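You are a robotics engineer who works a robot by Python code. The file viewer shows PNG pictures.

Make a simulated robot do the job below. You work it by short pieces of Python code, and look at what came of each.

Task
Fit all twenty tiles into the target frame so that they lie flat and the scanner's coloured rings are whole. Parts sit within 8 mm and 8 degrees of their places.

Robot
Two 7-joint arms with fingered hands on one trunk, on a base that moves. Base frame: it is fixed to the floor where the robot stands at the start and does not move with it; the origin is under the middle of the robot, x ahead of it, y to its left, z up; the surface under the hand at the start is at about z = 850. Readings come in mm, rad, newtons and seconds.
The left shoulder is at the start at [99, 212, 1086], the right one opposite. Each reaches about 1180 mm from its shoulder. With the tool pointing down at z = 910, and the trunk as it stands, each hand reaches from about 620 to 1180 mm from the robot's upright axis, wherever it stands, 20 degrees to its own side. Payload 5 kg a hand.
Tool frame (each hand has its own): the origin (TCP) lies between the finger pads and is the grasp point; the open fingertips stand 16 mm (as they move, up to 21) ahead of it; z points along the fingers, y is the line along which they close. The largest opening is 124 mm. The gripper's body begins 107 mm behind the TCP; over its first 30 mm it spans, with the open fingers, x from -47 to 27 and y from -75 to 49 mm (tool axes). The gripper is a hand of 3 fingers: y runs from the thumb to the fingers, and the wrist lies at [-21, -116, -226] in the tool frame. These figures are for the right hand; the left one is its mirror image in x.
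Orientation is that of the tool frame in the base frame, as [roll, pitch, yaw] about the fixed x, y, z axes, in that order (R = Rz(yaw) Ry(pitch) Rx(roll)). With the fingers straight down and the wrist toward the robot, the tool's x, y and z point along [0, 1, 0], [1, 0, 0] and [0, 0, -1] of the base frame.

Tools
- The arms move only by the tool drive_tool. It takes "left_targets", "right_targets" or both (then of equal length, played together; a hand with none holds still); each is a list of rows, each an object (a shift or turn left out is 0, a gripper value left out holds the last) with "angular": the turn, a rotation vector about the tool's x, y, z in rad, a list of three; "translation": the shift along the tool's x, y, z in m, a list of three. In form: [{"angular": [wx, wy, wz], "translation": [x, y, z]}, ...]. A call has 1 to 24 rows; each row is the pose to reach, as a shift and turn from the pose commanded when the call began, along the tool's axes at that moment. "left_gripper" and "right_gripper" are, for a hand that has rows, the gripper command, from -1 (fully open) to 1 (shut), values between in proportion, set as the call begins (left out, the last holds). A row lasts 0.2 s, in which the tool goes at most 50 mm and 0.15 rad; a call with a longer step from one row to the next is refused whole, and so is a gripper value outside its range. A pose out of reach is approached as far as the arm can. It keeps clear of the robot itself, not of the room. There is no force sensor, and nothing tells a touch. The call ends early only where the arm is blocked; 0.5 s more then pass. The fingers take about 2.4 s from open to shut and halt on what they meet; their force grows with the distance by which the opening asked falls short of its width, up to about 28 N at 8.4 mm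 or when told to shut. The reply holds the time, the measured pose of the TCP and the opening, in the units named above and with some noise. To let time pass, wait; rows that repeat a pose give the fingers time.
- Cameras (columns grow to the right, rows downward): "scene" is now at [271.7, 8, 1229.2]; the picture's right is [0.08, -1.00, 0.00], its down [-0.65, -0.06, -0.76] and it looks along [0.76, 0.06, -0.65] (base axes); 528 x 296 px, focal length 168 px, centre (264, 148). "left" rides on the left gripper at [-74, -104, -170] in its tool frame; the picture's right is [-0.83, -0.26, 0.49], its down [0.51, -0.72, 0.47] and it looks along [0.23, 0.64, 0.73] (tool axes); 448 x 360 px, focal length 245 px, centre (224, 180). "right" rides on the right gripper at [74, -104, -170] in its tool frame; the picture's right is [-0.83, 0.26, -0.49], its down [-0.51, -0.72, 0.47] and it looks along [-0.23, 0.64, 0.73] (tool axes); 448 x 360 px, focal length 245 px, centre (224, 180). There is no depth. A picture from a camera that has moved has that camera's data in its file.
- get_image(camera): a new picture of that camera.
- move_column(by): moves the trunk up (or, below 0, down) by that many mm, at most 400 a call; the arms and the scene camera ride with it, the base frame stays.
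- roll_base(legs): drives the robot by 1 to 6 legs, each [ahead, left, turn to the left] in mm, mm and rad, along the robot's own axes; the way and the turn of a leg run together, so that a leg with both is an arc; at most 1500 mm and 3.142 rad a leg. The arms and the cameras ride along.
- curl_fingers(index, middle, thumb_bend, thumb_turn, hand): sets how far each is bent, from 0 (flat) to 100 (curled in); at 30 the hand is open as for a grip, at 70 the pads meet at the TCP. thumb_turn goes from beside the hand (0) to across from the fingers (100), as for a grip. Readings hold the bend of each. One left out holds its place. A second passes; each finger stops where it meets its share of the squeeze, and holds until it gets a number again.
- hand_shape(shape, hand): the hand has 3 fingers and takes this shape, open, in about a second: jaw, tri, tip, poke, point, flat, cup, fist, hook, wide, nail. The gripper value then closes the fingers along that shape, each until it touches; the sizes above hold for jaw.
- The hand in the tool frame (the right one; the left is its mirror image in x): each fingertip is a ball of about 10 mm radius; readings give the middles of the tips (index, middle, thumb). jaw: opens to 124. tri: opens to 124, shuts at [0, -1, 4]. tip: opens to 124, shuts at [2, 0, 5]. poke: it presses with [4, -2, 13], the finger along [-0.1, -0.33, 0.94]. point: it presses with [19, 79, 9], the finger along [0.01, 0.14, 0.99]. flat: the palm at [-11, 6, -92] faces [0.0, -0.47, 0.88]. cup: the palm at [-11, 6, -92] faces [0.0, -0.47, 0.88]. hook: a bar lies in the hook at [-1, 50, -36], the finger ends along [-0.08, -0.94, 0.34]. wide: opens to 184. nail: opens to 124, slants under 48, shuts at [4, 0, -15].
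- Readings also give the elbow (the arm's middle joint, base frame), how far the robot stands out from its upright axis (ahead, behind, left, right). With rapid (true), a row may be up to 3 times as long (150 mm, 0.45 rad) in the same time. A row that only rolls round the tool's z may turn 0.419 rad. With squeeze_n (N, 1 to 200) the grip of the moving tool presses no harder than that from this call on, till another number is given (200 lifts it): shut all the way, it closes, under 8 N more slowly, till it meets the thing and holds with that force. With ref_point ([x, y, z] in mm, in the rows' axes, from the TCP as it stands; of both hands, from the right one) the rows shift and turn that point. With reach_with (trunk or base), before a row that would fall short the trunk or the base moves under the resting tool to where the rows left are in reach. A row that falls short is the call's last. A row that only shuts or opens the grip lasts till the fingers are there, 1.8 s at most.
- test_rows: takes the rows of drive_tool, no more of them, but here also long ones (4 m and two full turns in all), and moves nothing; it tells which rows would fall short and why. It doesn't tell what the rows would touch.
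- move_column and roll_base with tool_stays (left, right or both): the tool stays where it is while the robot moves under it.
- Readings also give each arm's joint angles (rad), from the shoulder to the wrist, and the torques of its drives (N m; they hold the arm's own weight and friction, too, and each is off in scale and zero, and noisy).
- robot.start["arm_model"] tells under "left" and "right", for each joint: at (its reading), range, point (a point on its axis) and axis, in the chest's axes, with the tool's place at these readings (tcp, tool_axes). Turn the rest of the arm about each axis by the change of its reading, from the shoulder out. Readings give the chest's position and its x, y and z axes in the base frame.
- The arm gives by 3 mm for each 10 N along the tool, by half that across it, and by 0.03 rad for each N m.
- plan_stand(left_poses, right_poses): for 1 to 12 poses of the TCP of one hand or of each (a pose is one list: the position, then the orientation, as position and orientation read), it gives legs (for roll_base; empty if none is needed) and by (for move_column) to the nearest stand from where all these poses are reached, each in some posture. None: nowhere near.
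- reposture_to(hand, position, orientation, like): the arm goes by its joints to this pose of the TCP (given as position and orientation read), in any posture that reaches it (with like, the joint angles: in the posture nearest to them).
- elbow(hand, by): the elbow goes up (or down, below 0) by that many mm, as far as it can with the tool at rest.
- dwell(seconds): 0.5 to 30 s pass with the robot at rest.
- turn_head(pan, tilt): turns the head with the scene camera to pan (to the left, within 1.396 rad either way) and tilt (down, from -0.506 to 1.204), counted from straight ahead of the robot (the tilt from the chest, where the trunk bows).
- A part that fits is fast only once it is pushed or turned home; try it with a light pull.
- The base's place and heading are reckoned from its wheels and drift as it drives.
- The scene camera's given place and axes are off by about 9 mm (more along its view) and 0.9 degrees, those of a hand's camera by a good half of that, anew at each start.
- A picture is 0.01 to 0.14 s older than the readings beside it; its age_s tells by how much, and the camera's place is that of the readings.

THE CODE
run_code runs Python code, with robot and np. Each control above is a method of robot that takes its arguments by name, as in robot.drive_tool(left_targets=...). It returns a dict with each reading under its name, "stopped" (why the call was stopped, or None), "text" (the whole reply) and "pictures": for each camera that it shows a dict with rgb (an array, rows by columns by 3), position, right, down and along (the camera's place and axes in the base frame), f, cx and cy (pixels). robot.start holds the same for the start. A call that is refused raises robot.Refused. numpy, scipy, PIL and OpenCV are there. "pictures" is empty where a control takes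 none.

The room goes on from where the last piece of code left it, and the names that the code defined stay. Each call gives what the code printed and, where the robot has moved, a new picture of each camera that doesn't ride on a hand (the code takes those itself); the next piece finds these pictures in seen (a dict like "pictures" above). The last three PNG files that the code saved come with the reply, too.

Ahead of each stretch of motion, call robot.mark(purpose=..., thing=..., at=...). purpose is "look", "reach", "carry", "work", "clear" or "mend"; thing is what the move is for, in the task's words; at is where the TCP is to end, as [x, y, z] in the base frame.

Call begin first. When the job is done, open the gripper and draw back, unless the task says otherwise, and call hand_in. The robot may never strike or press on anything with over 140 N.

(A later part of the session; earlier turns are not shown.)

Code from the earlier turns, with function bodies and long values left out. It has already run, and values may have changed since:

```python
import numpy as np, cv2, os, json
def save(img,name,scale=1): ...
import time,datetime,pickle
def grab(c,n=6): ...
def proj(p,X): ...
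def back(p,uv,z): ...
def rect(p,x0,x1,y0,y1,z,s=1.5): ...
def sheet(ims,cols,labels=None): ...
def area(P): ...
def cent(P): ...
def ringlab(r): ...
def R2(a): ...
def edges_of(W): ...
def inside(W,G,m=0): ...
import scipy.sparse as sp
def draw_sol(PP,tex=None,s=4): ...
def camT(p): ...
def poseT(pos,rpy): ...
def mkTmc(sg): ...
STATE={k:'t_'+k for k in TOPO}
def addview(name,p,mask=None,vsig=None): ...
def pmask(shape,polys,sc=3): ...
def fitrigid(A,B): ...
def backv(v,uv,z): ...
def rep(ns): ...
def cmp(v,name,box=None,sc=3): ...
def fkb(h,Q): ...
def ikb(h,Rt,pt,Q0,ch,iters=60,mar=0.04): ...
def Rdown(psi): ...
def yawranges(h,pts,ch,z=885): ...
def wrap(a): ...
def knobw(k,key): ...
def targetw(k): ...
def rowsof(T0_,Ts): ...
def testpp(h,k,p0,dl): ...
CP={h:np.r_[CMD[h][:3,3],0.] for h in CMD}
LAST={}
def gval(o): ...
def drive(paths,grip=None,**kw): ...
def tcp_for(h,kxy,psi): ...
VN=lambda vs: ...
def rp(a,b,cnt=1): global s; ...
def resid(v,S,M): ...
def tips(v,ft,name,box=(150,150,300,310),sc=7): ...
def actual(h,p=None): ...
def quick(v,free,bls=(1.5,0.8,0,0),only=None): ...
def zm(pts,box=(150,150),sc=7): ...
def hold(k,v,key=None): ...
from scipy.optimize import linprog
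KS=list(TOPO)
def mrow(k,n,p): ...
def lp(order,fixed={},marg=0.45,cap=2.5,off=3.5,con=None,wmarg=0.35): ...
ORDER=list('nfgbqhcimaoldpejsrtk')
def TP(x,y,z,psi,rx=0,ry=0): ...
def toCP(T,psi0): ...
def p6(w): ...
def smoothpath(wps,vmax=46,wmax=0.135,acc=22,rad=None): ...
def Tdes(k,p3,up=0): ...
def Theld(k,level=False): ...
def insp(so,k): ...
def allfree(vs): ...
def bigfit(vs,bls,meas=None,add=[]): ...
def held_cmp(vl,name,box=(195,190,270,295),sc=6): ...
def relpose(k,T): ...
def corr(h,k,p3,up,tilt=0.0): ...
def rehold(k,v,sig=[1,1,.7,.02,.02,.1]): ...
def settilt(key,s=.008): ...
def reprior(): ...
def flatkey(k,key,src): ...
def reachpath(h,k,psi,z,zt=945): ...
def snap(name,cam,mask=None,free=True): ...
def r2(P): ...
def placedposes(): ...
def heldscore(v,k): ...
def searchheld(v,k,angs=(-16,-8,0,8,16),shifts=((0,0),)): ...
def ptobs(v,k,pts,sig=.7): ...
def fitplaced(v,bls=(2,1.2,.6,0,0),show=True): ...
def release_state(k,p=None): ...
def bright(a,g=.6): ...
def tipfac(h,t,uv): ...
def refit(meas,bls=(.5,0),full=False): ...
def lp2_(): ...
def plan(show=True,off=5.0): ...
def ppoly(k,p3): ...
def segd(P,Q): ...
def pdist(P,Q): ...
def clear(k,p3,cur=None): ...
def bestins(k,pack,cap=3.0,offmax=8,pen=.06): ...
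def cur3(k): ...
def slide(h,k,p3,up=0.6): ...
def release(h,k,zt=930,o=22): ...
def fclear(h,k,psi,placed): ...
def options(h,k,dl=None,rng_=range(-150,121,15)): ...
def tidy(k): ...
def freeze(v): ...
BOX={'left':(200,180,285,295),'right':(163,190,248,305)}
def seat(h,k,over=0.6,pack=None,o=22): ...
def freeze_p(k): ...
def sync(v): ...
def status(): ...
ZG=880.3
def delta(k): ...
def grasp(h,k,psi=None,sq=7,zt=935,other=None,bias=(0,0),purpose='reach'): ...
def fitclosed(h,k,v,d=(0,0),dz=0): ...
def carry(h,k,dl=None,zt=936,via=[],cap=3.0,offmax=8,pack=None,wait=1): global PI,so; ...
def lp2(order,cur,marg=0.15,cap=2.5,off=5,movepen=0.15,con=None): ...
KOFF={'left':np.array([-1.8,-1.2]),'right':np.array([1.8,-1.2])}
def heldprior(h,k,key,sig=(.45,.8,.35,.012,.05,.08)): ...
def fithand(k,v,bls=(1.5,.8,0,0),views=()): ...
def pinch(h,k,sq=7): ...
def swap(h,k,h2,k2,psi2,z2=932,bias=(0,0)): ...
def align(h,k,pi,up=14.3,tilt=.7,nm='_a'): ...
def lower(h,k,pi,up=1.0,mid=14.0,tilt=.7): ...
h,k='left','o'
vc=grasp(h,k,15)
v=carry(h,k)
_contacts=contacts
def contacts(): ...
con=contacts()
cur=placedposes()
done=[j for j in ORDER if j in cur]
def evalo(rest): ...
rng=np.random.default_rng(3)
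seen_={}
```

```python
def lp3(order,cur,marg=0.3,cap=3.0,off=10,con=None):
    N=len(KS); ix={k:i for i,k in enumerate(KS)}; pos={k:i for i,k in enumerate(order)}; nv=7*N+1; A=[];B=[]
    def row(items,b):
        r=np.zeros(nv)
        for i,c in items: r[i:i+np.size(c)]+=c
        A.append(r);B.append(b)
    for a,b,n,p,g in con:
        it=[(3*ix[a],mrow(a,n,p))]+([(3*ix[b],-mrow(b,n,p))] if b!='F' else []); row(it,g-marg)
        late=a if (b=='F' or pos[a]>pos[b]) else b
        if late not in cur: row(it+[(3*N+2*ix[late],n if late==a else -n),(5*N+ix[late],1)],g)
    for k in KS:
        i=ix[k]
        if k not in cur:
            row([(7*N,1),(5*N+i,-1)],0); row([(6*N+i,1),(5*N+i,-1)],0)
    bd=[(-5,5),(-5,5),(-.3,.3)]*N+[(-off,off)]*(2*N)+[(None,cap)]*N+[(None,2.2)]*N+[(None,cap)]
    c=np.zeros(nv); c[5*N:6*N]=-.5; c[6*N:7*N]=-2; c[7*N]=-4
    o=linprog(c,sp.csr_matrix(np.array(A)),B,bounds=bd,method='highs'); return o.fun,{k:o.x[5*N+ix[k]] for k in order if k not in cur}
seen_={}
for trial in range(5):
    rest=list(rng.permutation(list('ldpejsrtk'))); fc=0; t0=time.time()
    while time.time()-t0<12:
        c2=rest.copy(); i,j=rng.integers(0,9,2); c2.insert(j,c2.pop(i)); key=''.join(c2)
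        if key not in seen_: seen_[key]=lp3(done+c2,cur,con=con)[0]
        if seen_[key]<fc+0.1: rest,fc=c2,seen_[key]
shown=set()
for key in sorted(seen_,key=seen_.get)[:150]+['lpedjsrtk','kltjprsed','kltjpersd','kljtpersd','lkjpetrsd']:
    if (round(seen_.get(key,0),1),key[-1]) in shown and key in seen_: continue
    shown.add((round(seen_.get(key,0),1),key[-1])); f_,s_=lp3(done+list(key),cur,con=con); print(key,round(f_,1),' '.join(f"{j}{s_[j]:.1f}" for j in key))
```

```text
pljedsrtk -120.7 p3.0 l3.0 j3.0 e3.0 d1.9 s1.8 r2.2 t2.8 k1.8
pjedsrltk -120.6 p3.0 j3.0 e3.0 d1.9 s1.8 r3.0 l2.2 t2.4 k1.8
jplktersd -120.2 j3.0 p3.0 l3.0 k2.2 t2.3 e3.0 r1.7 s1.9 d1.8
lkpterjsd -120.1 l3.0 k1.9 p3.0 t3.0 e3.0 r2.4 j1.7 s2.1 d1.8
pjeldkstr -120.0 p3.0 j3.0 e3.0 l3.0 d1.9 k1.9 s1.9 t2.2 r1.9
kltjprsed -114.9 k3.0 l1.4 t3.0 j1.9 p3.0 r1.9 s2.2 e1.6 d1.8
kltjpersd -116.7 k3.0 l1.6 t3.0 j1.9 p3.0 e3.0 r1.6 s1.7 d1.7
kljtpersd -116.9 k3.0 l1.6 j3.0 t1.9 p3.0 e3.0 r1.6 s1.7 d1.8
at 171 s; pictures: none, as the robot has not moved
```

```python
ORDER=done+list('plejdsrtk')
def plan(show=True,off=6.0):
    cur=placedposes(); f_,so,sl=lp2(ORDER,cur,off=off); k=[j for j in ORDER if j not in cur][0]
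    if show: print('plan',k,so[k]['pack'].round(2),'|',' '.join(f"{j}{so[j]['cl']:.1f}" for j in ORDER if j not in cur and j!=k))
    return so
h,k='left','p'
options(h,k,rng_=range(-120,-89,10))
vc=grasp(h,k,-110); v=carry(h,k); print(LAST['left_elbow'],LAST['right_elbow'])
held_cmp([vc,v],'c2.png',box=BOX[h],sc=4)
```

```text
p left turn 130: -120>10(7) -110>20(10) -100>30(14) -90>40(16)
left at [725.7 173.6 880.3] -110.0 err [-0.3  0.5  0.1] open 25.1 t 173.7
knob in tool [-1.7 -2.5 16.7] vn [0.8 0.5 1.1] tile [-0.07  0.06 -0.02]
left at [726.2 174.6 880.3] -110.0 err [-0.8 -0.   0.5] open 8.8 t 175.4
[[-3.0, 14.4, 4.4], [0.0, -15.1, 3.6]]
search [(79, np.float64(1.7)), (79, np.float64(1.5)), (78, np.float64(1.5))]
held [ 0.99  0.47 -0.  ] [0.  0.  1.1] sd [0.31 0.24] 0.8 knob [-1.7 -0.7 16.6]
plan p [-1.13 -0.61  0.  ] | l2.5 e2.5 j2.5 d2.1 s2.1 r2.5 t2.5 k2.1
entry [ 3.2  2.6 -0. ] {'o': 3.7, 'a': 5.88, 'm': 3.66}
left at [ 596.9 -113.2  902.5] 18.2 err [ 1.1 -0.2  0.6] open 9.3 t 180.5
[[-2.9, 12.8, 5.9], [0.5, -15.3, 3.2]]
p_p in hand [-0.1 -0.1  0.2] [0.3 0.4 2.7] sd [0.15 0.15] [0.6 0.5 0.3] vn [-0.1 -0.5 -0.2] | rel [ 3.04  2.34 16.26  0.29  0.77 -2.7 ]
[555.3, 297.7, 1210.8] [537.8, -356.0, 1218.8]
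at 180 s; pictures: scene, c2.png
```

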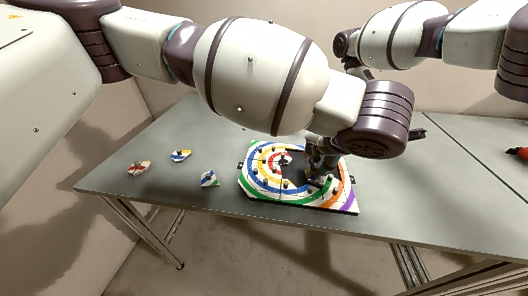

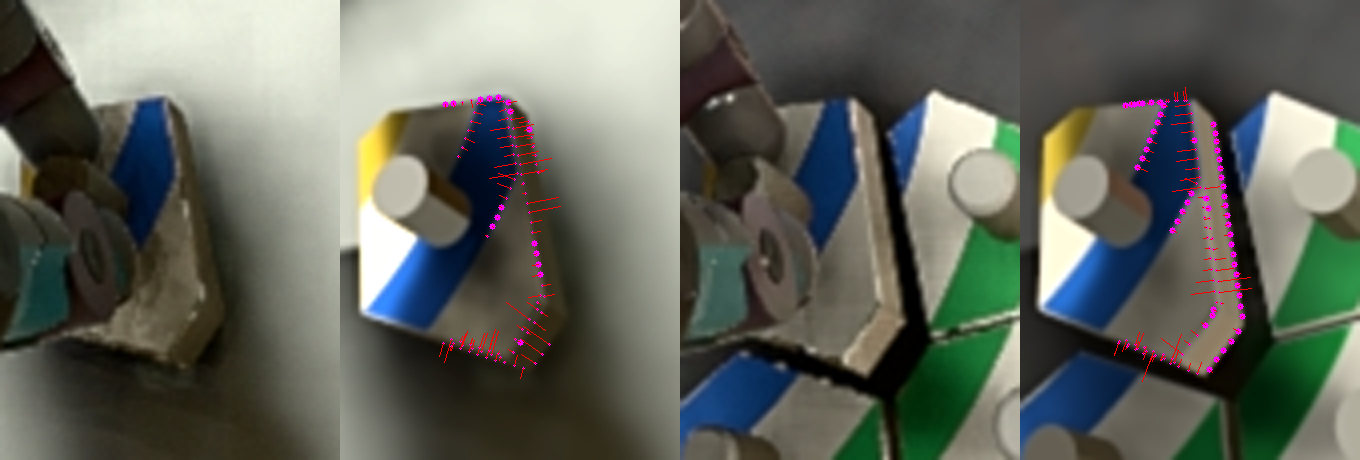

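```python
seat(h,k,over=.3,pack=[-1.1,-0.9,0])
refit([VIEWS[n] for n in ('p_g','p_p','p_t')],(0,0)); sync(VIEWS['p_t']); status()
options('right','l',rng_=range(-155,-134,10))
```

```text
left at [ 596.9 -112.9  887.3] 20.9 err [0.1 0.2 1. ] open 9.3 t 181.7
p_q in hand [-0.6 -0.5  0.2] [ 0.4 -0.9  0. ] sd [0.21 0.3 ] [1.6 0.7 0.5] vn [-0.2  0.1 -0.7] | rel [ 2.64  1.68  1.24 -0.86 -0.35  2.78]
clear {'o': 1.13, 'a': 3.81, 'm': 3.18}
left at [ 592.8 -115.3  886.6] 18.1 err [ 1.  -0.7  0.1] open 9.3 t 183.5
p_r in hand [-0.6 -0.4  0.1] [ 0.3 -0.8 -0.5] sd [0.22 0.31] [1.6 0.7 0.5] vn [ 0.7 -1.3 -0.3] | rel [-0.74 -1.56  0.66 -0.85 -0.53  0.35]
left at [ 592.8 -115.3  930. ] 18.1 err [ 0.1 -1.   0.8] open 20.1 t 186.5
p_t vn [0.8 0.2 0.4] o -0.4 -0.6 -0.2 (sd0.1); a -0.9 -0.4 -0.0 (sd0.1); m -0.6 1.7 0.1 (sd0.1); h -0.4 2.6 -0.1 (sd0.1); b 0.2 2.0 0.2 (sd0.2); n -0.3 1.2 0.1 (sd0.3); p -0.1 -1.4 0.5 (sd0.1)
0.281 calL [0.9 2.9 3.7] calR [-0.8 -3.9 -0.1] zt [852.7] pF [650.588 -30.468  -0.069] gap [0.38 1.09] fh [16.9  5.6] th [11.]
f(0.2,0.9,1.5) c(0.6,2.0,1.1) o(-0.3,-0.6,-0.1) a(-0.7,-0.5,-0.0) m(-0.5,1.6,0.2) h(-0.4,2.5,-0.1) b(0.2,1.9,0.2) n(-0.3,1.1,0.0) g(-0.3,0.6,1.2) i(2.2,0.5,-0.8) p(-0.2,-1.5,0.5) q(-0.9,2.6,-0.3)
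l right turn 172:
at 186 s; pictures: scene, v.png
```

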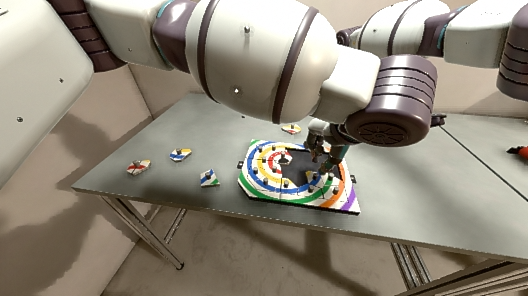

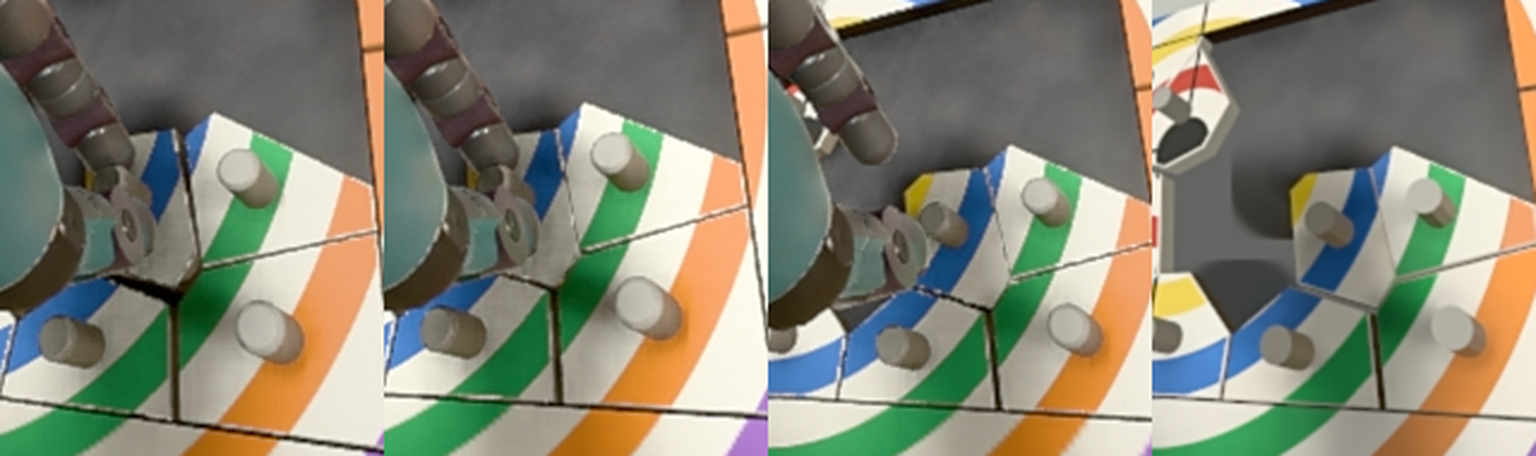

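```python
def tie(n1,n2):
    a,b=VIEWS[n1],VIEWS[n2]
    for j,s_ in a['inst'].items():
        if s_.startswith('p_') and j in b['inst'] and b['inst'][j].startswith('p_'): b['inst'][j]=s_
for n1,n2 in [('g_t','b_p'),('b_t','q_p'),('q_t','h_p'),('h_t','c_p'),('c_t','i_p'),('i_t','m_p'),('m_t','a_p'),('a_t','o_p'),('o_t','p_p')]: tie(n1,n2)
refit([v for n,v in VIEWS.items() if n[-2:] in('_p','_t')],(0,0)); sync(VIEWS['p_t']); status(); rep(['fr','dec','fh','th','rad'])
h,k='right','l'
p2=smoothpath([CP['left'],[900,270,950,np.radians(-5)]],acc=(20,20)); psi=CP[h][3]
xy=tcp_for(h,knobw(k,STATE[k]),psi)-.6*(Tmount(VIEWS['l_h'])[:2,3]-CP[h][:2]); robot.mark(purpose='reach',thing='tile l',at=[xy[0],xy[1],ZG])
p=smoothpath([CP[h],[*xy,908,psi],[*xy,ZG,psi]],acc=(20,9),rad=[(20,12)]); p=np.r_[np.repeat(CP[h][None],max(len(p2)-len(p),0),0),p]
drive({'left':p2,h:p},{'left':gval(28)})
vc=pinch(h,k)
held_cmp([vc],'c2.png',box=BOX[h],sc=4)
```

```text
0.286 calL [0.8 2.9 3.6] calR [-0.8 -3.9 -0.2] zt [852.6] pF [650.572 -30.476  -0.069] gap [0.39 1.12] fh [17.   5.8] th [11.1]
f(0.2,0.9,1.5) c(0.6,2.0,1.1) o(-0.3,-0.7,-0.1) a(-0.7,-0.6,0.0) m(-0.5,1.4,0.2) h(-0.4,2.3,-0.1) b(0.2,1.7,0.2) n(-0.3,0.8,0.1) g(-0.3,0.6,1.2) i(2.2,0.5,-0.8) p(-0.3,-1.6,0.5) q(-0.9,2.6,-0.3)
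fr [  75.546 -115.751  100.984 -170.771   35.46    35.132]
dec [0.514 1.194]
fh [17.048  5.809]
th [11.098]
rad [ 17.765  35.291  50.944  68.484  84.226 101.595 117.146 134.56  150.155 167.495 183.082 200.853 216.205]
left at [900. 270. 950.] -5.0 err [0.3 0.5 0.4] open 24.5 t 189.5
right at [ 873.4 -312.9  880.3] -145.0 err [ 1.1  2.6 -0.2] open 25.7 t 189.5
knob in tool [ 2.8 -1.1 16.6] vn [-0.9 -0.5 -0.1] tile [ 0.07 -0.06 -0.01]
right at [ 873.8 -313.6  880.3] -145.0 err [ 1.4  1.4 -1.7] open 8.2 t 191.6
[[2.7, 15.2, 5.0], [0.2, -14.6, 2.9]]
search [(144, np.float64(1.5)), (143, np.float64(1.6)), (110, np.float64(0.5))]
held [1.9  1.14 0.01] [ 0.  -0.   1.7] sd [0.21 0.18] 0.41 knob [ 1.3  0.6 16.5]
at 192 s; pictures: scene, c2.png
```

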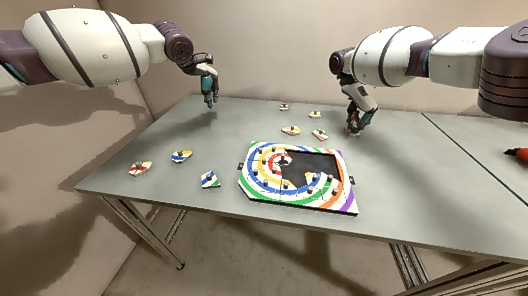

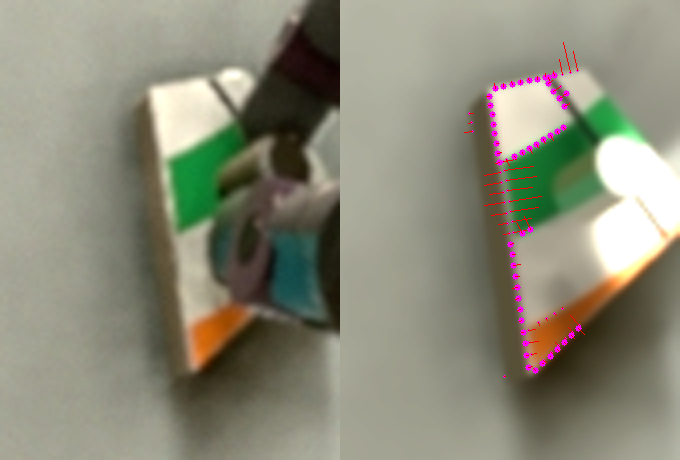

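```python
v=carry(h,k); print(LAST['right_elbow'],LAST['right_joint angles'])
held_cmp([vc,v],'c2.png',box=BOX[h],sc=4); save(v['rgb'].astype(np.uint8),'v.png',1.5)
```

```text
plan l [-2.48 -0.85 -0.  ] | e2.5 j2.5 d2.2 s2.2 r2.5 t2.5 k2.2
entry [4.8 2.4 0. ] {'F': 3.54, 'o': 3.53}
right at [ 634.  -177.2  903.1] 25.5 err [ 0.5  0.5 -0.4] open 8.1 t 198.4
[[2.7, 15.2, 5.0], [-0.1, -14.9, 4.6]]
l_p in hand [0.2 0.3 0. ] [ 0.1 -1.7 -0.8] sd [0.22 0.08] [0.7 0.6 0.3] vn [ 0.3  1.  -0.2] | rel [ 5.81  2.84 17.51 -1.7  -0.4   0.52]
[321.9, -625.7, 1186.6] [2.588, 1.112, -1.974, 2.29, -1.948, 0.965, -2.262]
at 198 s; pictures: scene, c2.png, v.png
```

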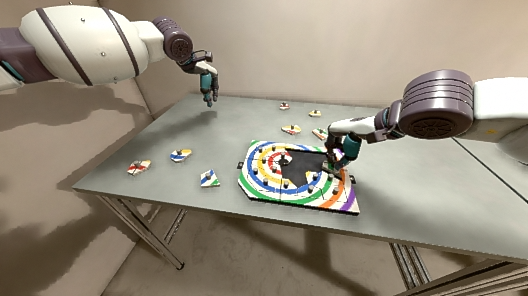

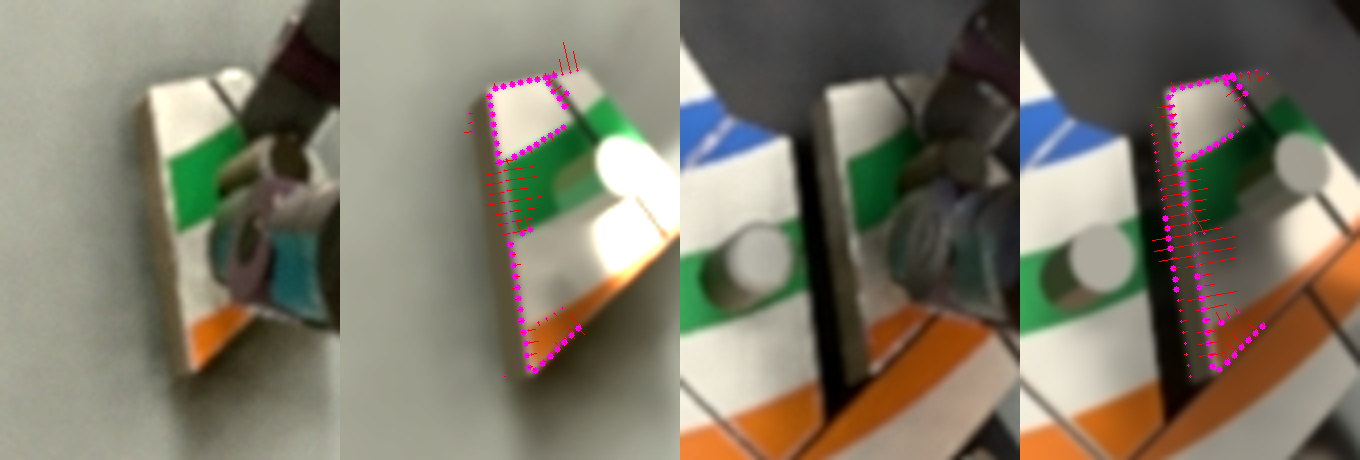

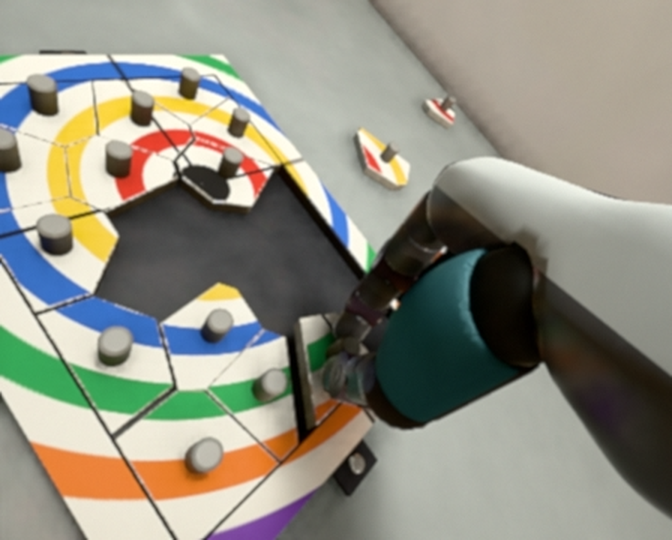

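```python
tie('p_t','l_p'); seat(h,k,over=.3,pack=[-2.1,-0.8,0])
refit([VIEWS[n] for n in ('l_g','l_p','l_t')],(0,0)); sync(VIEWS['l_t']); status()
options('right','e',rng_=range(-20,31,10))
```

```text
right at [ 633.  -177.9  886.6] 25.0 err [0.8 0.8 0.2] open 8.1 t 199.6
l_q in hand [0.1 0.1 0.1] [ 0.9  0.2 -0.5] sd [0.3  0.09] [1.  0.8 0.4] vn [ 1.1  0.  -0.2] | rel [ 4.33  2.43  1.1   0.85  1.38 -0.21]
clear {'F': 3.46, 'o': 2.62}
right at [ 626.2 -180.8  886. ] 25.2 err [ 1.6  2.6 -0.5] open 8.1 t 200.5
l_r in hand [ 0.2 -0.4  0.1] [ 0.1  0.6 -0.4] sd [0.37 0.09] [1.1 0.9 0.3] vn [0.4 1.1 0.2] | rel [-2.72 -0.51  0.73  1.57  0.8   0.22]
right at [ 626.2 -180.8  930. ] 25.2 err [-0.1  1.6 -0.5] open 19.8 t 203.4
l_t vn [ 0.7  1.3 -0.7] f 0.6 0.6 0.8 (sd0.1); c 1.0 1.2 0.4 (sd0.1); l -1.8 -0.8 0.0 (sd0.1); o -1.3 -0.6 -0.3 (sd0.1); a -0.4 -0.8 0.1 (sd0.0); m -0.4 1.2 0.1 (sd0.1); h -0.4 2.5 -0.1 (sd0.1); b 0.3 1.7 -0.2 (sd0.2); n -0.0 1.0 0.3 (sd0.1); g 0.0 0.6 1.0 (sd0.1); i 2.3 0.8 -0.6 (sd0.1); p -0.4 -1.1 -0.2 (sd0.1); q -0.1 2.3 0.1 (sd0.1)
0.3 calL [0.9 2.8 3.5] calR [-0.6 -4.1 -0.3] zt [852.6] pF [650.544 -30.587  -0.069] gap [0.39 1.12] fh [17.1  5.8] th [11.1]
f(0.4,0.5,0.8) c(1.0,1.1,0.4) l(-1.7,-0.8,0.0) o(-1.2,-0.6,-0.2) a(-0.4,-0.8,0.1) m(-0.5,1.3,0.1) h(-0.4,2.3,0.0) b(0.2,1.6,-0.2) n(-0.0,1.0,0.3) g(-0.1,0.5,1.0) i(2.2,0.7,-0.8) p(-0.5,-1.2,-0.2) q(-0.2,2.0,0.3)
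e right turn -138: -20>-158?(6) -10>-148?(6) 0>-138(6) 10>-128(7) 20>-118(8)
at 203 s; pictures: scene, v.png
```

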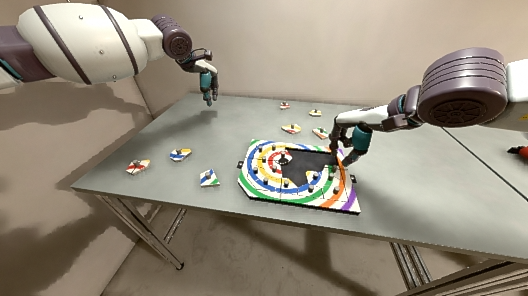

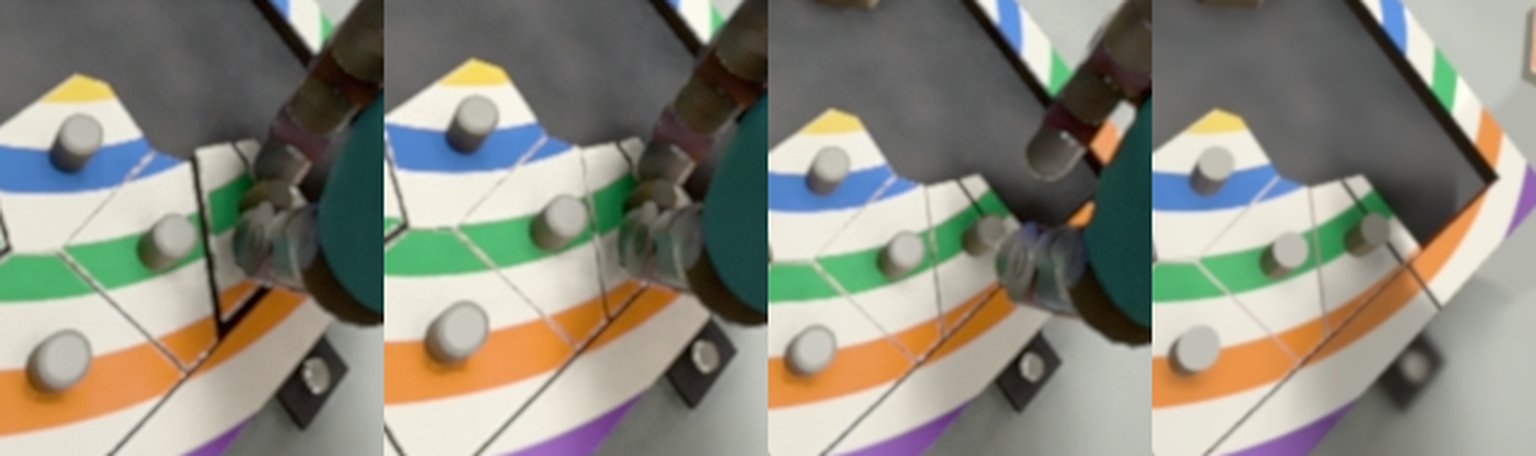

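```python
h,k='right','e'
vc=grasp(h,k,15,bias=(0.5,1.0)); v=carry(h,k); print(LAST['right_elbow'],LAST['right_joint angles'])
held_cmp([vc,v],'c2.png',box=BOX[h],sc=4)
```

```text
right at [1006.3 -184.6  880.3] 15.0 err [-0.3  1.5 -0.6] open 24.2 t 206.4
knob in tool [ 2.5 -1.4 16.6] vn [-0.2 -1.   0.1] tile [-0.   -0.06  0.  ]
right at [1006.  -184.1  880.3] 15.0 err [-0.1  0.7 -0.6] open 4.9 t 208.6
[[3.4, 12.0, 6.3], [0.0, -17.0, 3.8]]
search [(155, np.float64(3.8)), (154, np.float64(4.1)), (130, np.float64(4.6))]
held [ 0.63 -0.42 -0.  ] [-0.   0.   4.1] sd [0.18 0.32] 0.91 knob [ 3.2 -1.4 16.7]
plan e [-1.79  0.59 -0.  ] | j2.5 d2.2 s2.2 r2.5 t2.5 k2.2
entry [3.4 2.2 0. ] {'m': 4.46, 'h': 3.53, 'p': 3.56}
right at [588.6 -72.  903.2] -127.5 err [ 0.4  1.3 -0.2] open 6.5 t 214.4
[[3.2, 12.9, 5.8], [0.6, -16.0, 3.4]]
e_p in hand [0.6 0.3 0.1] [-0.1  0.2  6.8] sd [0.22 0.22] [0.9 1.  0.8] vn [ 0.1 -1.7 -0.3] | rel [ 3.66  1.6  17.09  0.03 -0.16 -6.82]
[518.0, -366.0, 1272.6] [2.611, 0.394, -2.011, 1.881, -1.002, 1.806, 0.41]
at 214 s; pictures: scene, c2.png
```

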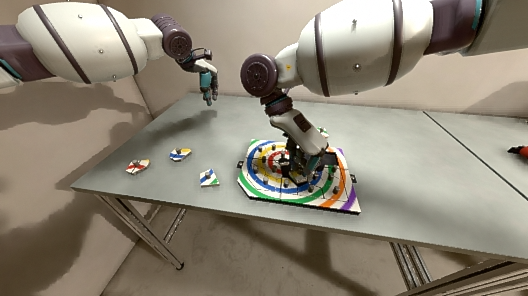

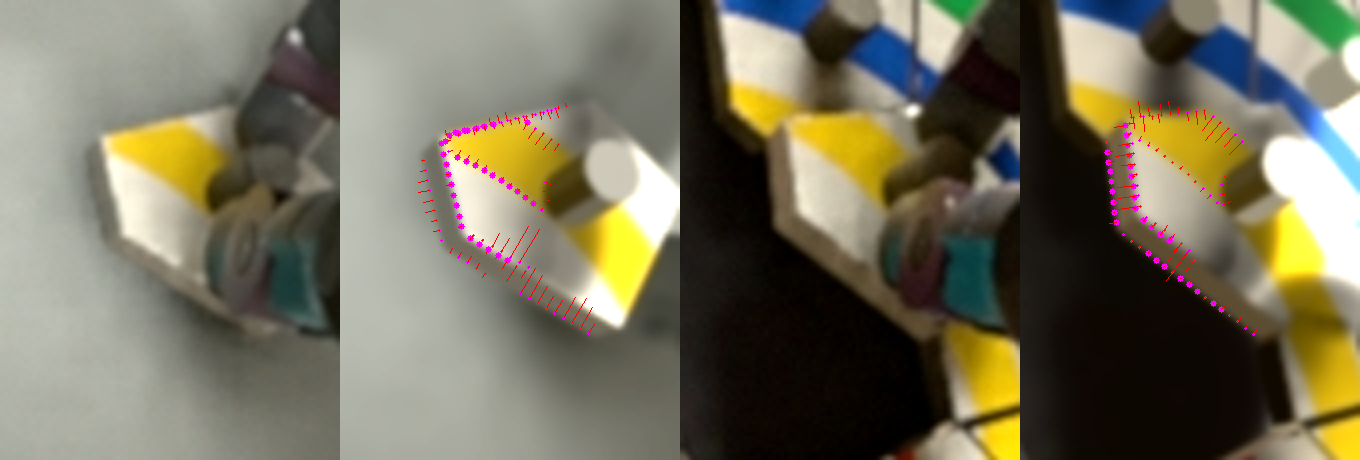

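```python
def refine(k,v,bls=(1.5,1,.6,.3,0,0,0),sig=(.6,.8,.35,.012,.05,.2)):
    key=STATE[k]; ex=heldprior(v['cam'],k,key,sig)
    for bl in bls: measure(v,bl); ba([v],[key],2,extra=[ex])
    d=ex[0]()*np.array(sig); print('in hand',d[:3].round(1),np.degrees(d[3:]).round(1),'score',round(heldscore(v,k)),'| rel',relpose(k,Tobj(k,key)).round(2))
refine(k,v); x1=X[STATE[k]].copy()
X[STATE[k]][5]-=.08; refine(k,v)
held_cmp([v],'c2.png',box=(170,200,250,295),sc=7)
```

```text
in hand [0.7 0.3 0.1] [ 0.  -0.3  7.2] score 110 | rel [ 3.68  1.59 17.12  0.39  0.27 -7.23]
in hand [0.7 0.3 0.1] [ 0.  -0.3  7.2] score 109 | rel [ 3.67  1.6  17.12  0.36  0.23 -7.21]
at 214 s; pictures: c2.png
```

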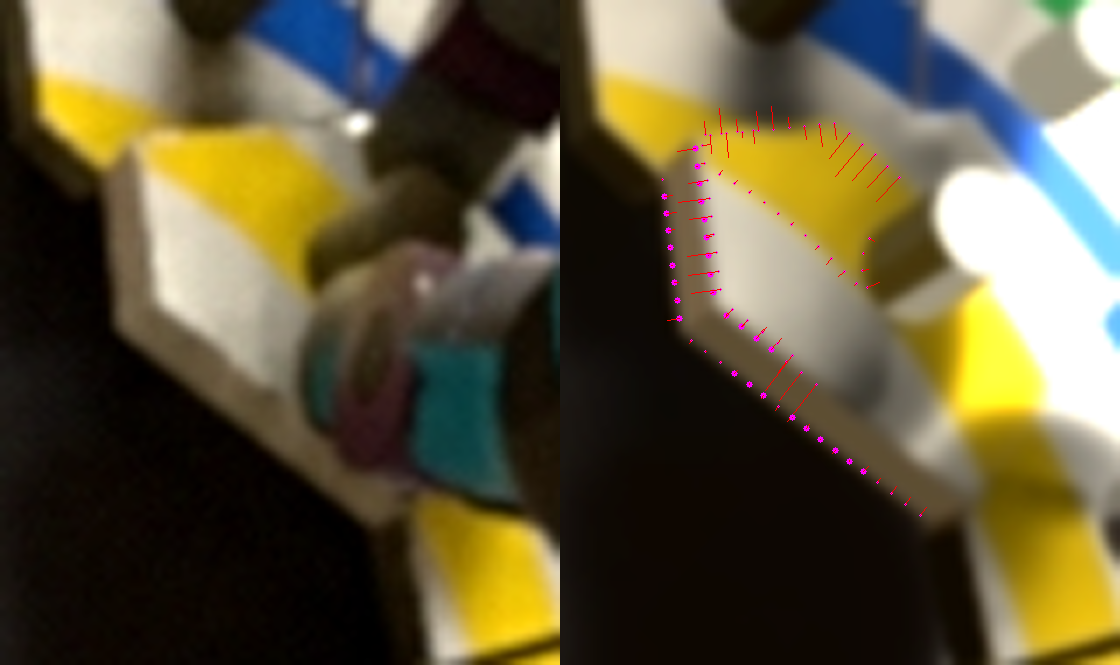

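```python
tie('l_t','e_p'); PI=np.array([4.8,2.6,0]); print(clear(k,PI)); seat(h,k,over=.3,pack=[-1.5,0.5,0])
refit([VIEWS[n] for n in ('e_g','e_p','e_t')],(0,0)); sync(VIEWS['e_t']); status()
options('right','j',rng_=range(-120,31,15))
```

```text
{'m': 6.24, 'h': 3.89, 'p': 4.09}
right at [589.6 -71.3 887.1] -120.3 err [ 0.8  0.7 -0.5] open 7.0 t 215.9
e_q in hand [ 0.3 -0.4  0.1] [-0.4 -0.1  7.1] sd [0.27 0.27] [0.9 1.2 1. ] vn [-0.4 -0.6 -1. ] | rel [ 4.22  3.54  0.5  -0.2  -0.27  0.02]
clear {'m': 6.29, 'h': 2.9, 'p': 4.99}
right at [583.4 -74.1 887.2] -120.3 err [ 0.8  0.5 -1.7] open 7.0 t 217.1
e_r in hand [ 0.4 -0.4  0.1] [-0.2  2.2  5.3] sd [0.33 0.21] [0.8 1.4 0.7] vn [-0.1 -1.6  1.5] | rel [-0.42 -0.04  0.46 -1.21 -2.28  1.82]
right at [583.4 -74.1 930. ] -120.3 err [ 1.2  0.6 -0.6] open 23.3 t 219.8
e_t vn [-1.2 -1.   1.2] c 0.6 0.9 -0.1 (sd0.2); l -2.1 -1.2 0.4 (sd0.1); o -1.6 -1.1 0.5 (sd0.1); a -0.5 -1.1 0.5 (sd0.2); m -0.2 0.4 0.1 (sd0.3); h -0.8 1.3 0.2 (sd0.1); b -0.1 0.3 -0.6 (sd0.2); g -0.5 0.0 0.6 (sd0.6); i 1.7 0.0 -0.7 (sd0.1); p -1.2 -1.6 -0.1 (sd0.1); e -0.3 -0.5 0.9 (sd0.1); q -0.9 1.3 0.1 (sd0.1)
0.311 calL [0.9 2.8 3.5] calR [-0.4 -4.  -0.3] zt [852.5] pF [650.53  -30.622  -0.069] gap [0.4  1.14] fh [17.1  5.9] th [11.2]
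f(0.4,0.5,0.8) c(0.7,0.8,-0.3) l(-2.1,-1.1,0.3) o(-1.5,-1.0,0.5) a(-0.5,-1.0,0.5) m(-0.2,0.4,0.2) h(-0.7,1.3,0.2) b(-0.0,0.3,-0.5) n(-0.0,1.0,0.3) g(-0.6,-0.1,0.8) i(1.7,-0.0,-0.8) p(-1.1,-1.6,-0.1) e(-0.2,-0.6,0.8) q(-0.9,1.2,0.2)
j right turn -27: -120>-147(34) -105>-132(30) -90>-117(24) -75>-102(18) -60>-87(13) -45>-72(11) -30>-57(11) -15>-42(13) 0>-27(18) 15>-12(23) 30>3(30)
at 220 s; pictures: scene, v.png
```

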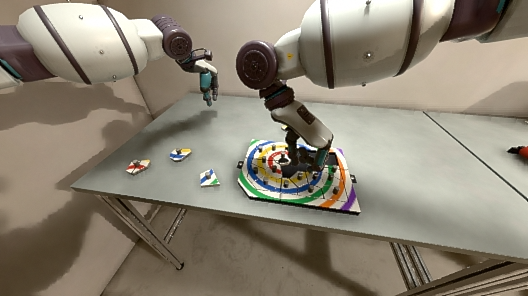

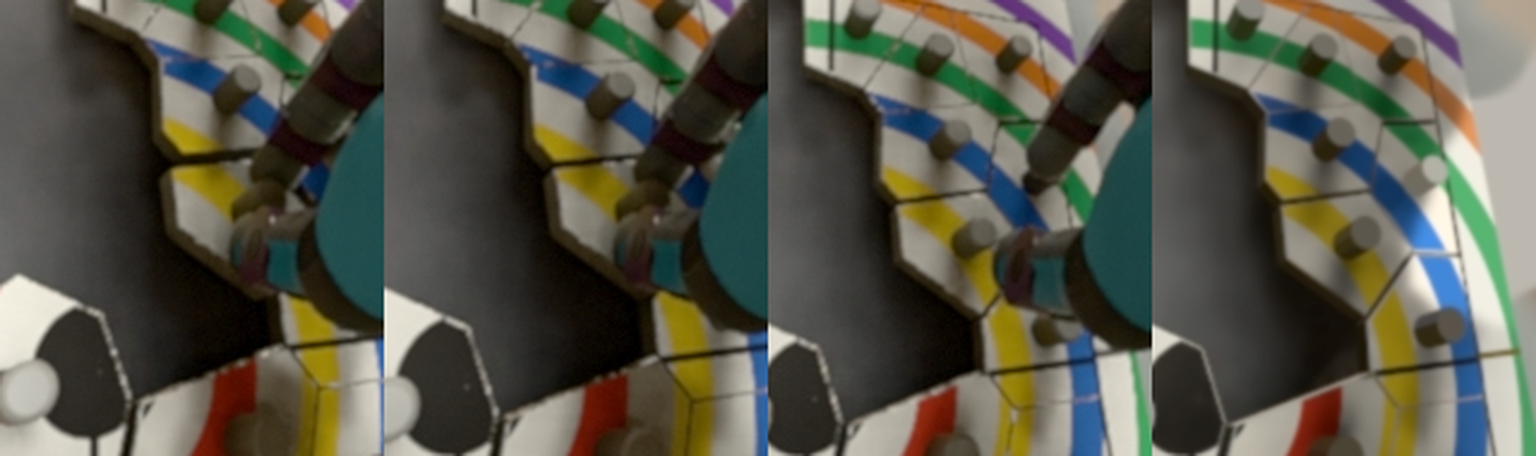

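```python
KOFF['right']=np.array([1.5,-1.2])
h,k='right','j'
vc=grasp(h,k,-100,bias=(0.8,1.0)); v=carry(h,k); print(LAST['right_elbow'],LAST['right_joint angles'])
held_cmp([vc,v],'c2.png',box=BOX[h],sc=4)
```

```text
right at [855.8 -68.5 880.3] -100.0 err [ 0.1  1.5 -0.4] open 27.8 t 222.3
knob in tool [ 2.2 -1.9 15.8] vn [ 0.2 -0.2  0. ] tile [ 0.02 -0.13 -0.  ]
right at [856.5 -67.9 881.5] -100.0 err [ 0.8  1.  -2.7] open 10.4 t 224.0
[[3.2, 15.4, 5.1], [-0.1, -14.8, 3.1]]
search [(128, np.float64(2.6)), (126, np.float64(2.6)), (120, np.float64(2.3))]
held [-0.76 -1.2   0.  ] [-0.   0.   2.7] sd [0.18 0.24] 0.43 knob [ 1.7  0.4 17.2]
plan j [ 0.85  2.47 -0.  ] | d2.2 s2.2 r2.5 t2.5 k2.2
entry [-1.7 -5.1 -0. ] {'F': 2.86, 'c': 6.99, 'i': 2.81}
right at [696.5 -78.  903.9] -130.1 err [ 1.3  1.5 -0.5] open 10.3 t 226.6
[[3.2, 15.4, 5.1], [-0.1, -14.8, 3.1]]
j_p in hand [ 0.   0.1 -0.3] [-0.9 -1.4 -0.3] sd [0.16 0.15] [0.6 0.6 0.3] vn [ 1.3 -0.2 -0.9] | rel [-2.31 -4.88 17.41 -0.18  1.7   0.5 ]
[529.4, -332.8, 1263.1] [2.583, 0.319, -2.066, 1.574, -1.044, 1.864, 0.216]
at 227 s; pictures: scene, c2.png
```

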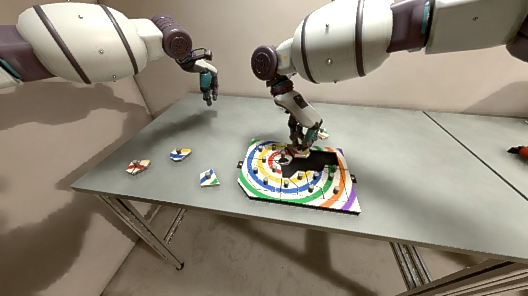

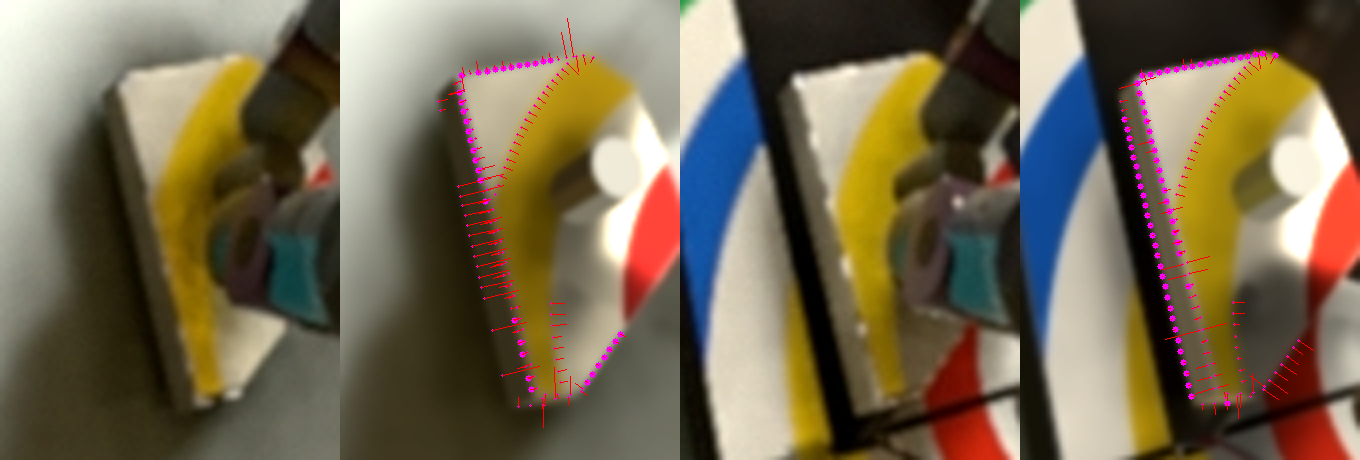

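```python
PI=np.array([-2.3,-6.5,0]); print(clear(k,PI)); seat(h,k,over=.3,pack=[0.8,2.0,0])
```

```text
{'F': 3.44, 'i': 3.89}
right at [696.1 -79.6 887.4] -130.6 err [0.9 1.1 0.2] open 10.3 t 228.1
j_q in hand [-0.2 -0.1 -0.3] [-0.6  0.3 -0.8] sd [0.27 0.2 ] [0.8 1.2 0.4] vn [-0.1 -0.   0.5] | rel [-1.89 -6.31  1.44 -0.72 -0.86  0.51]
clear {'F': 2.76, 'i': 3.73}
right at [699.4 -71.1 886.6] -131.1 err [ 0.4  1.2 -1. ] open 10.4 t 229.1
j_r in hand [-0.1  0.3 -0.1] [-0.9 -0.4 -0.8] sd [0.24 0.17] [0.7 1.1 0.4] vn [ 0.8 -1.2  0.8] | rel [-0.27  1.02  0.29 -0.59  0.01  0.01]
right at [699.4 -71.1 930. ] -131.1 err [ 0.   2.2 -1.2] open 21.1 t 231.8
j_t vn [ 0.5  0.2 -0. ] f -0.6 0.4 1.0 (sd0.2); c 0.3 1.0 0.1 (sd0.1); j -0.4 0.7 -0.3 (sd0.1); l -2.2 -1.0 0.4 (sd0.1); o -1.5 -0.9 0.4 (sd0.3); a -0.4 -1.0 0.4 (sd0.7); b -0.0 1.3 -0.4 (sd0.2); n -0.3 0.7 -0.0 (sd0.1); g -0.5 0.2 1.2 (sd0.1); i 1.4 1.1 -0.6 (sd0.1); q -0.8 1.3 0.3 (sd0.2)
at 232 s; pictures: scene, v.png
```

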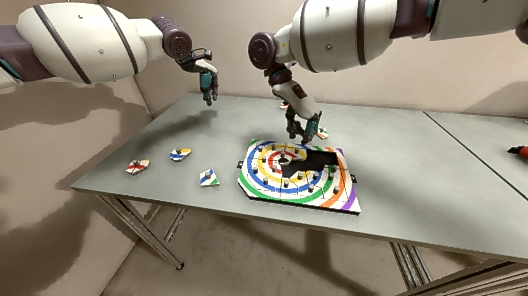

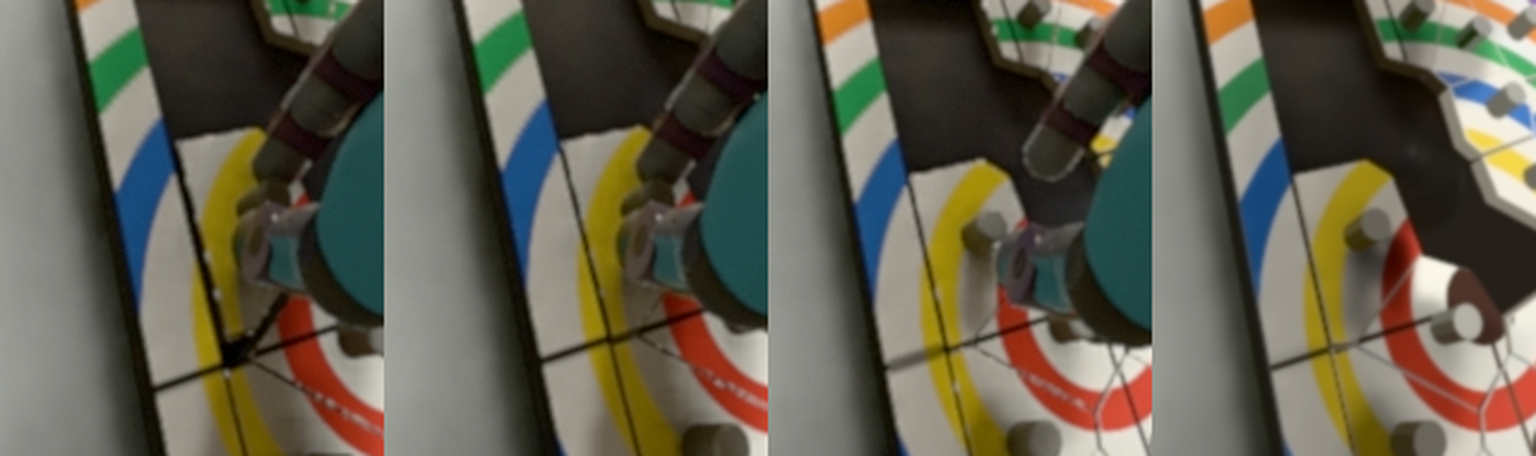

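```python
tie('e_t','j_p'); refit([VIEWS[n] for n in ('j_g','j_p','j_t')],(0,0)); sync(VIEWS['j_t']); status(); rep(['dec','fr'])
robot.mark(purpose='clear',thing='tile j',at=[830,-390,945])
drive({'right':smoothpath([CP['right'],[830,-390,945,np.radians(-130)]],acc=(20,20))},{'right':gval(28)})
options('left','d',rng_=range(-50,31,10))
so=plan(); p_=bestins('d',so['d']['pack'],3,10); print(p_,clear('d',p_))
```

```text
0.317 calL [0.9 2.8 3.5] calR [-0.5 -4.  -0.3] zt [852.5] pF [650.5   -30.626  -0.069] gap [0.4  1.14] fh [17.1  5.9] th [11.2]
f(-0.7,0.5,1.2) c(0.3,1.0,0.1) j(-0.4,0.8,-0.3) l(-2.2,-1.0,0.4) o(-1.5,-0.9,0.4) a(-0.3,-1.0,0.4) m(-0.2,0.4,0.2) h(-0.8,1.6,0.6) b(-0.0,1.3,-0.4) n(-0.3,0.7,-0.0) g(-0.5,0.2,1.2) i(1.4,1.1,-0.6) p(-1.1,-1.6,-0.1) e(-0.2,-0.6,0.8) q(-0.8,1.3,0.2)
dec [0.514 1.152]
fr [  75.613 -115.796  101.004 -170.823   35.466   35.151]
right at [ 830. -390.  945.] -130.0 err [ 0.4 -0.5 -1.7] open 27.2 t 234.3
d left turn 17: -50>-33(7) -40>-23(11) -30>-13(15) -20>-3(15) -10>7(11) 0>17(7) 10>27(3) 20>37(1) 30>47(-1)
plan d [-1.04  1.85 -0.  ] | s2.2 r2.5 t2.5 k2.2
[0.421 0.409 0.094] {'h': 2.03, 'i': 1.75, 'e': 1.76, 'q': 1.89}
at 234 s; pictures: scene
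```

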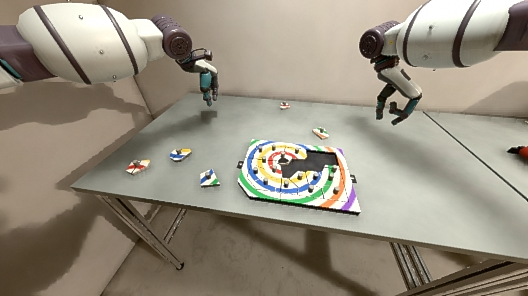

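```python
h,k='left','d'
vc=grasp(h,k,-25,bias=(-.5,-.5),zt=930); v=carry(h,k,pack=[0.4,0.4,0]); status()
held_cmp([vc,v],'c2.png',box=(195,170,295,305),sc=3.6)
```

```text
left at [1067.8  -33.6  880.3] -25.0 err [-1.  -0.8 -0.1] open 24.5 t 237.3
knob in tool [-1.7 -1.7 16.7] vn [-1.4 -1.   0.9] tile [-0.07  0.01  0.01]
left at [1067.5  -33.4  880.3] -25.0 err [-0.7 -1.2 -0.5] open 7.2 t 239.5
[[-2.9, 12.0, 5.9], [-0.6, -16.6, 3.8]]
search [(183, np.float64(-2.0)), (153, np.float64(-1.3)), (133, np.float64(-0.8))]
held [0.02 0.34 0.  ] [-0.  -0.  -1.9] sd [0.2  0.15] 0.67 knob [-1.5 -1.2 16.7]
plan d [-1.04  1.85 -0.  ] | s2.2 r2.5 t2.5 k2.2
entry [0.4 0.4 0.1] {'h': 2.05, 'i': 1.74, 'e': 1.75, 'q': 1.92}
left at [618.4 -40.6 903.4] -5.8 err [ 0.3 -0.2 -0.2] open 6.6 t 243.4
[[-2.9, 12.0, 5.9], [-1.4, -17.2, 3.7]]
d_p in hand [-0.6  0.3  0.1] [-1.   0.2 -3.3] sd [0.19 0.11] [0.9 0.6 0.6] vn [-0.7 -0.6 -0.4] | rel [ 1.03  0.17 16.09  0.13 -0.91  3.67]
f(-0.7,0.5,1.2) c(0.3,1.0,0.1) j(0.0,1.2,-0.3) l(-2.0,-0.9,0.2) o(-1.4,-0.5,-0.1) a(-0.4,-0.9,0.0) m(-0.4,1.1,0.2) h(-0.4,1.9,0.0) b(0.2,1.2,-0.0) n(-0.3,0.7,0.4) g(-0.3,0.2,0.9) i(1.4,1.3,-0.5) p(-0.7,-1.4,-0.2) e(0.0,0.0,0.8) q(-0.7,1.3,0.5)
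at 243 s; pictures: scene, c2.png
```

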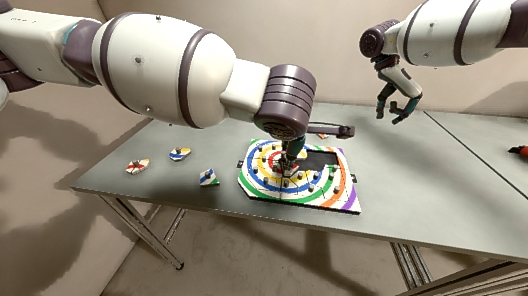

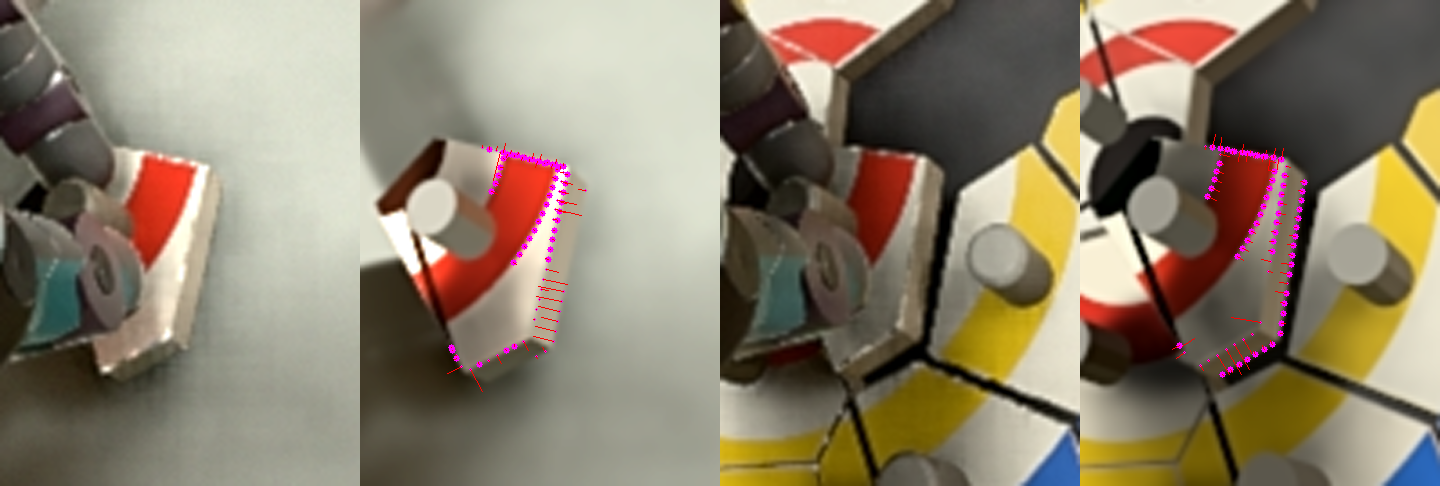

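```python
PI=bestins(k,np.array([.4,.4,0]),3,10); print(PI,clear(k,PI))
ERR=[Tmount(v)[:3,3]-CP[h][:3]]
v=align(h,k,PI,up=14.0,tilt=.4); ERR.append(Tmount(v)[:3,3]-CP[h][:3]); print(np.round(ERR,2))
held_cmp([v],'c2.png',box=(195,170,295,305),sc=5)
```

```text
[0.636 0.563 0.279] {'h': 1.75, 'i': 1.53, 'e': 1.52, 'q': 1.76}
left at [618.1 -40.4 901.3] -9.0 err [-0.   0.1  0.1] open 7.9 t 244.4
d_a in hand [-0.4  0.   0.1] [-0.6 -1.1 -4.3] sd [0.26 0.15] [1.1 0.6 0.7] vn [ 0.7 -1.1 -0.1] | rel [ 0.59 -0.16 14.26 -1.05 -0.42  1.66]
clear {'h': 1.48, 'i': 1.69, 'e': 0.71, 'q': 1.97}
[[ 0.16  0.58 -0.8 ]
 [ 0.45 -0.15 -0.54]]
at 244 s; pictures: scene, c2.png
```

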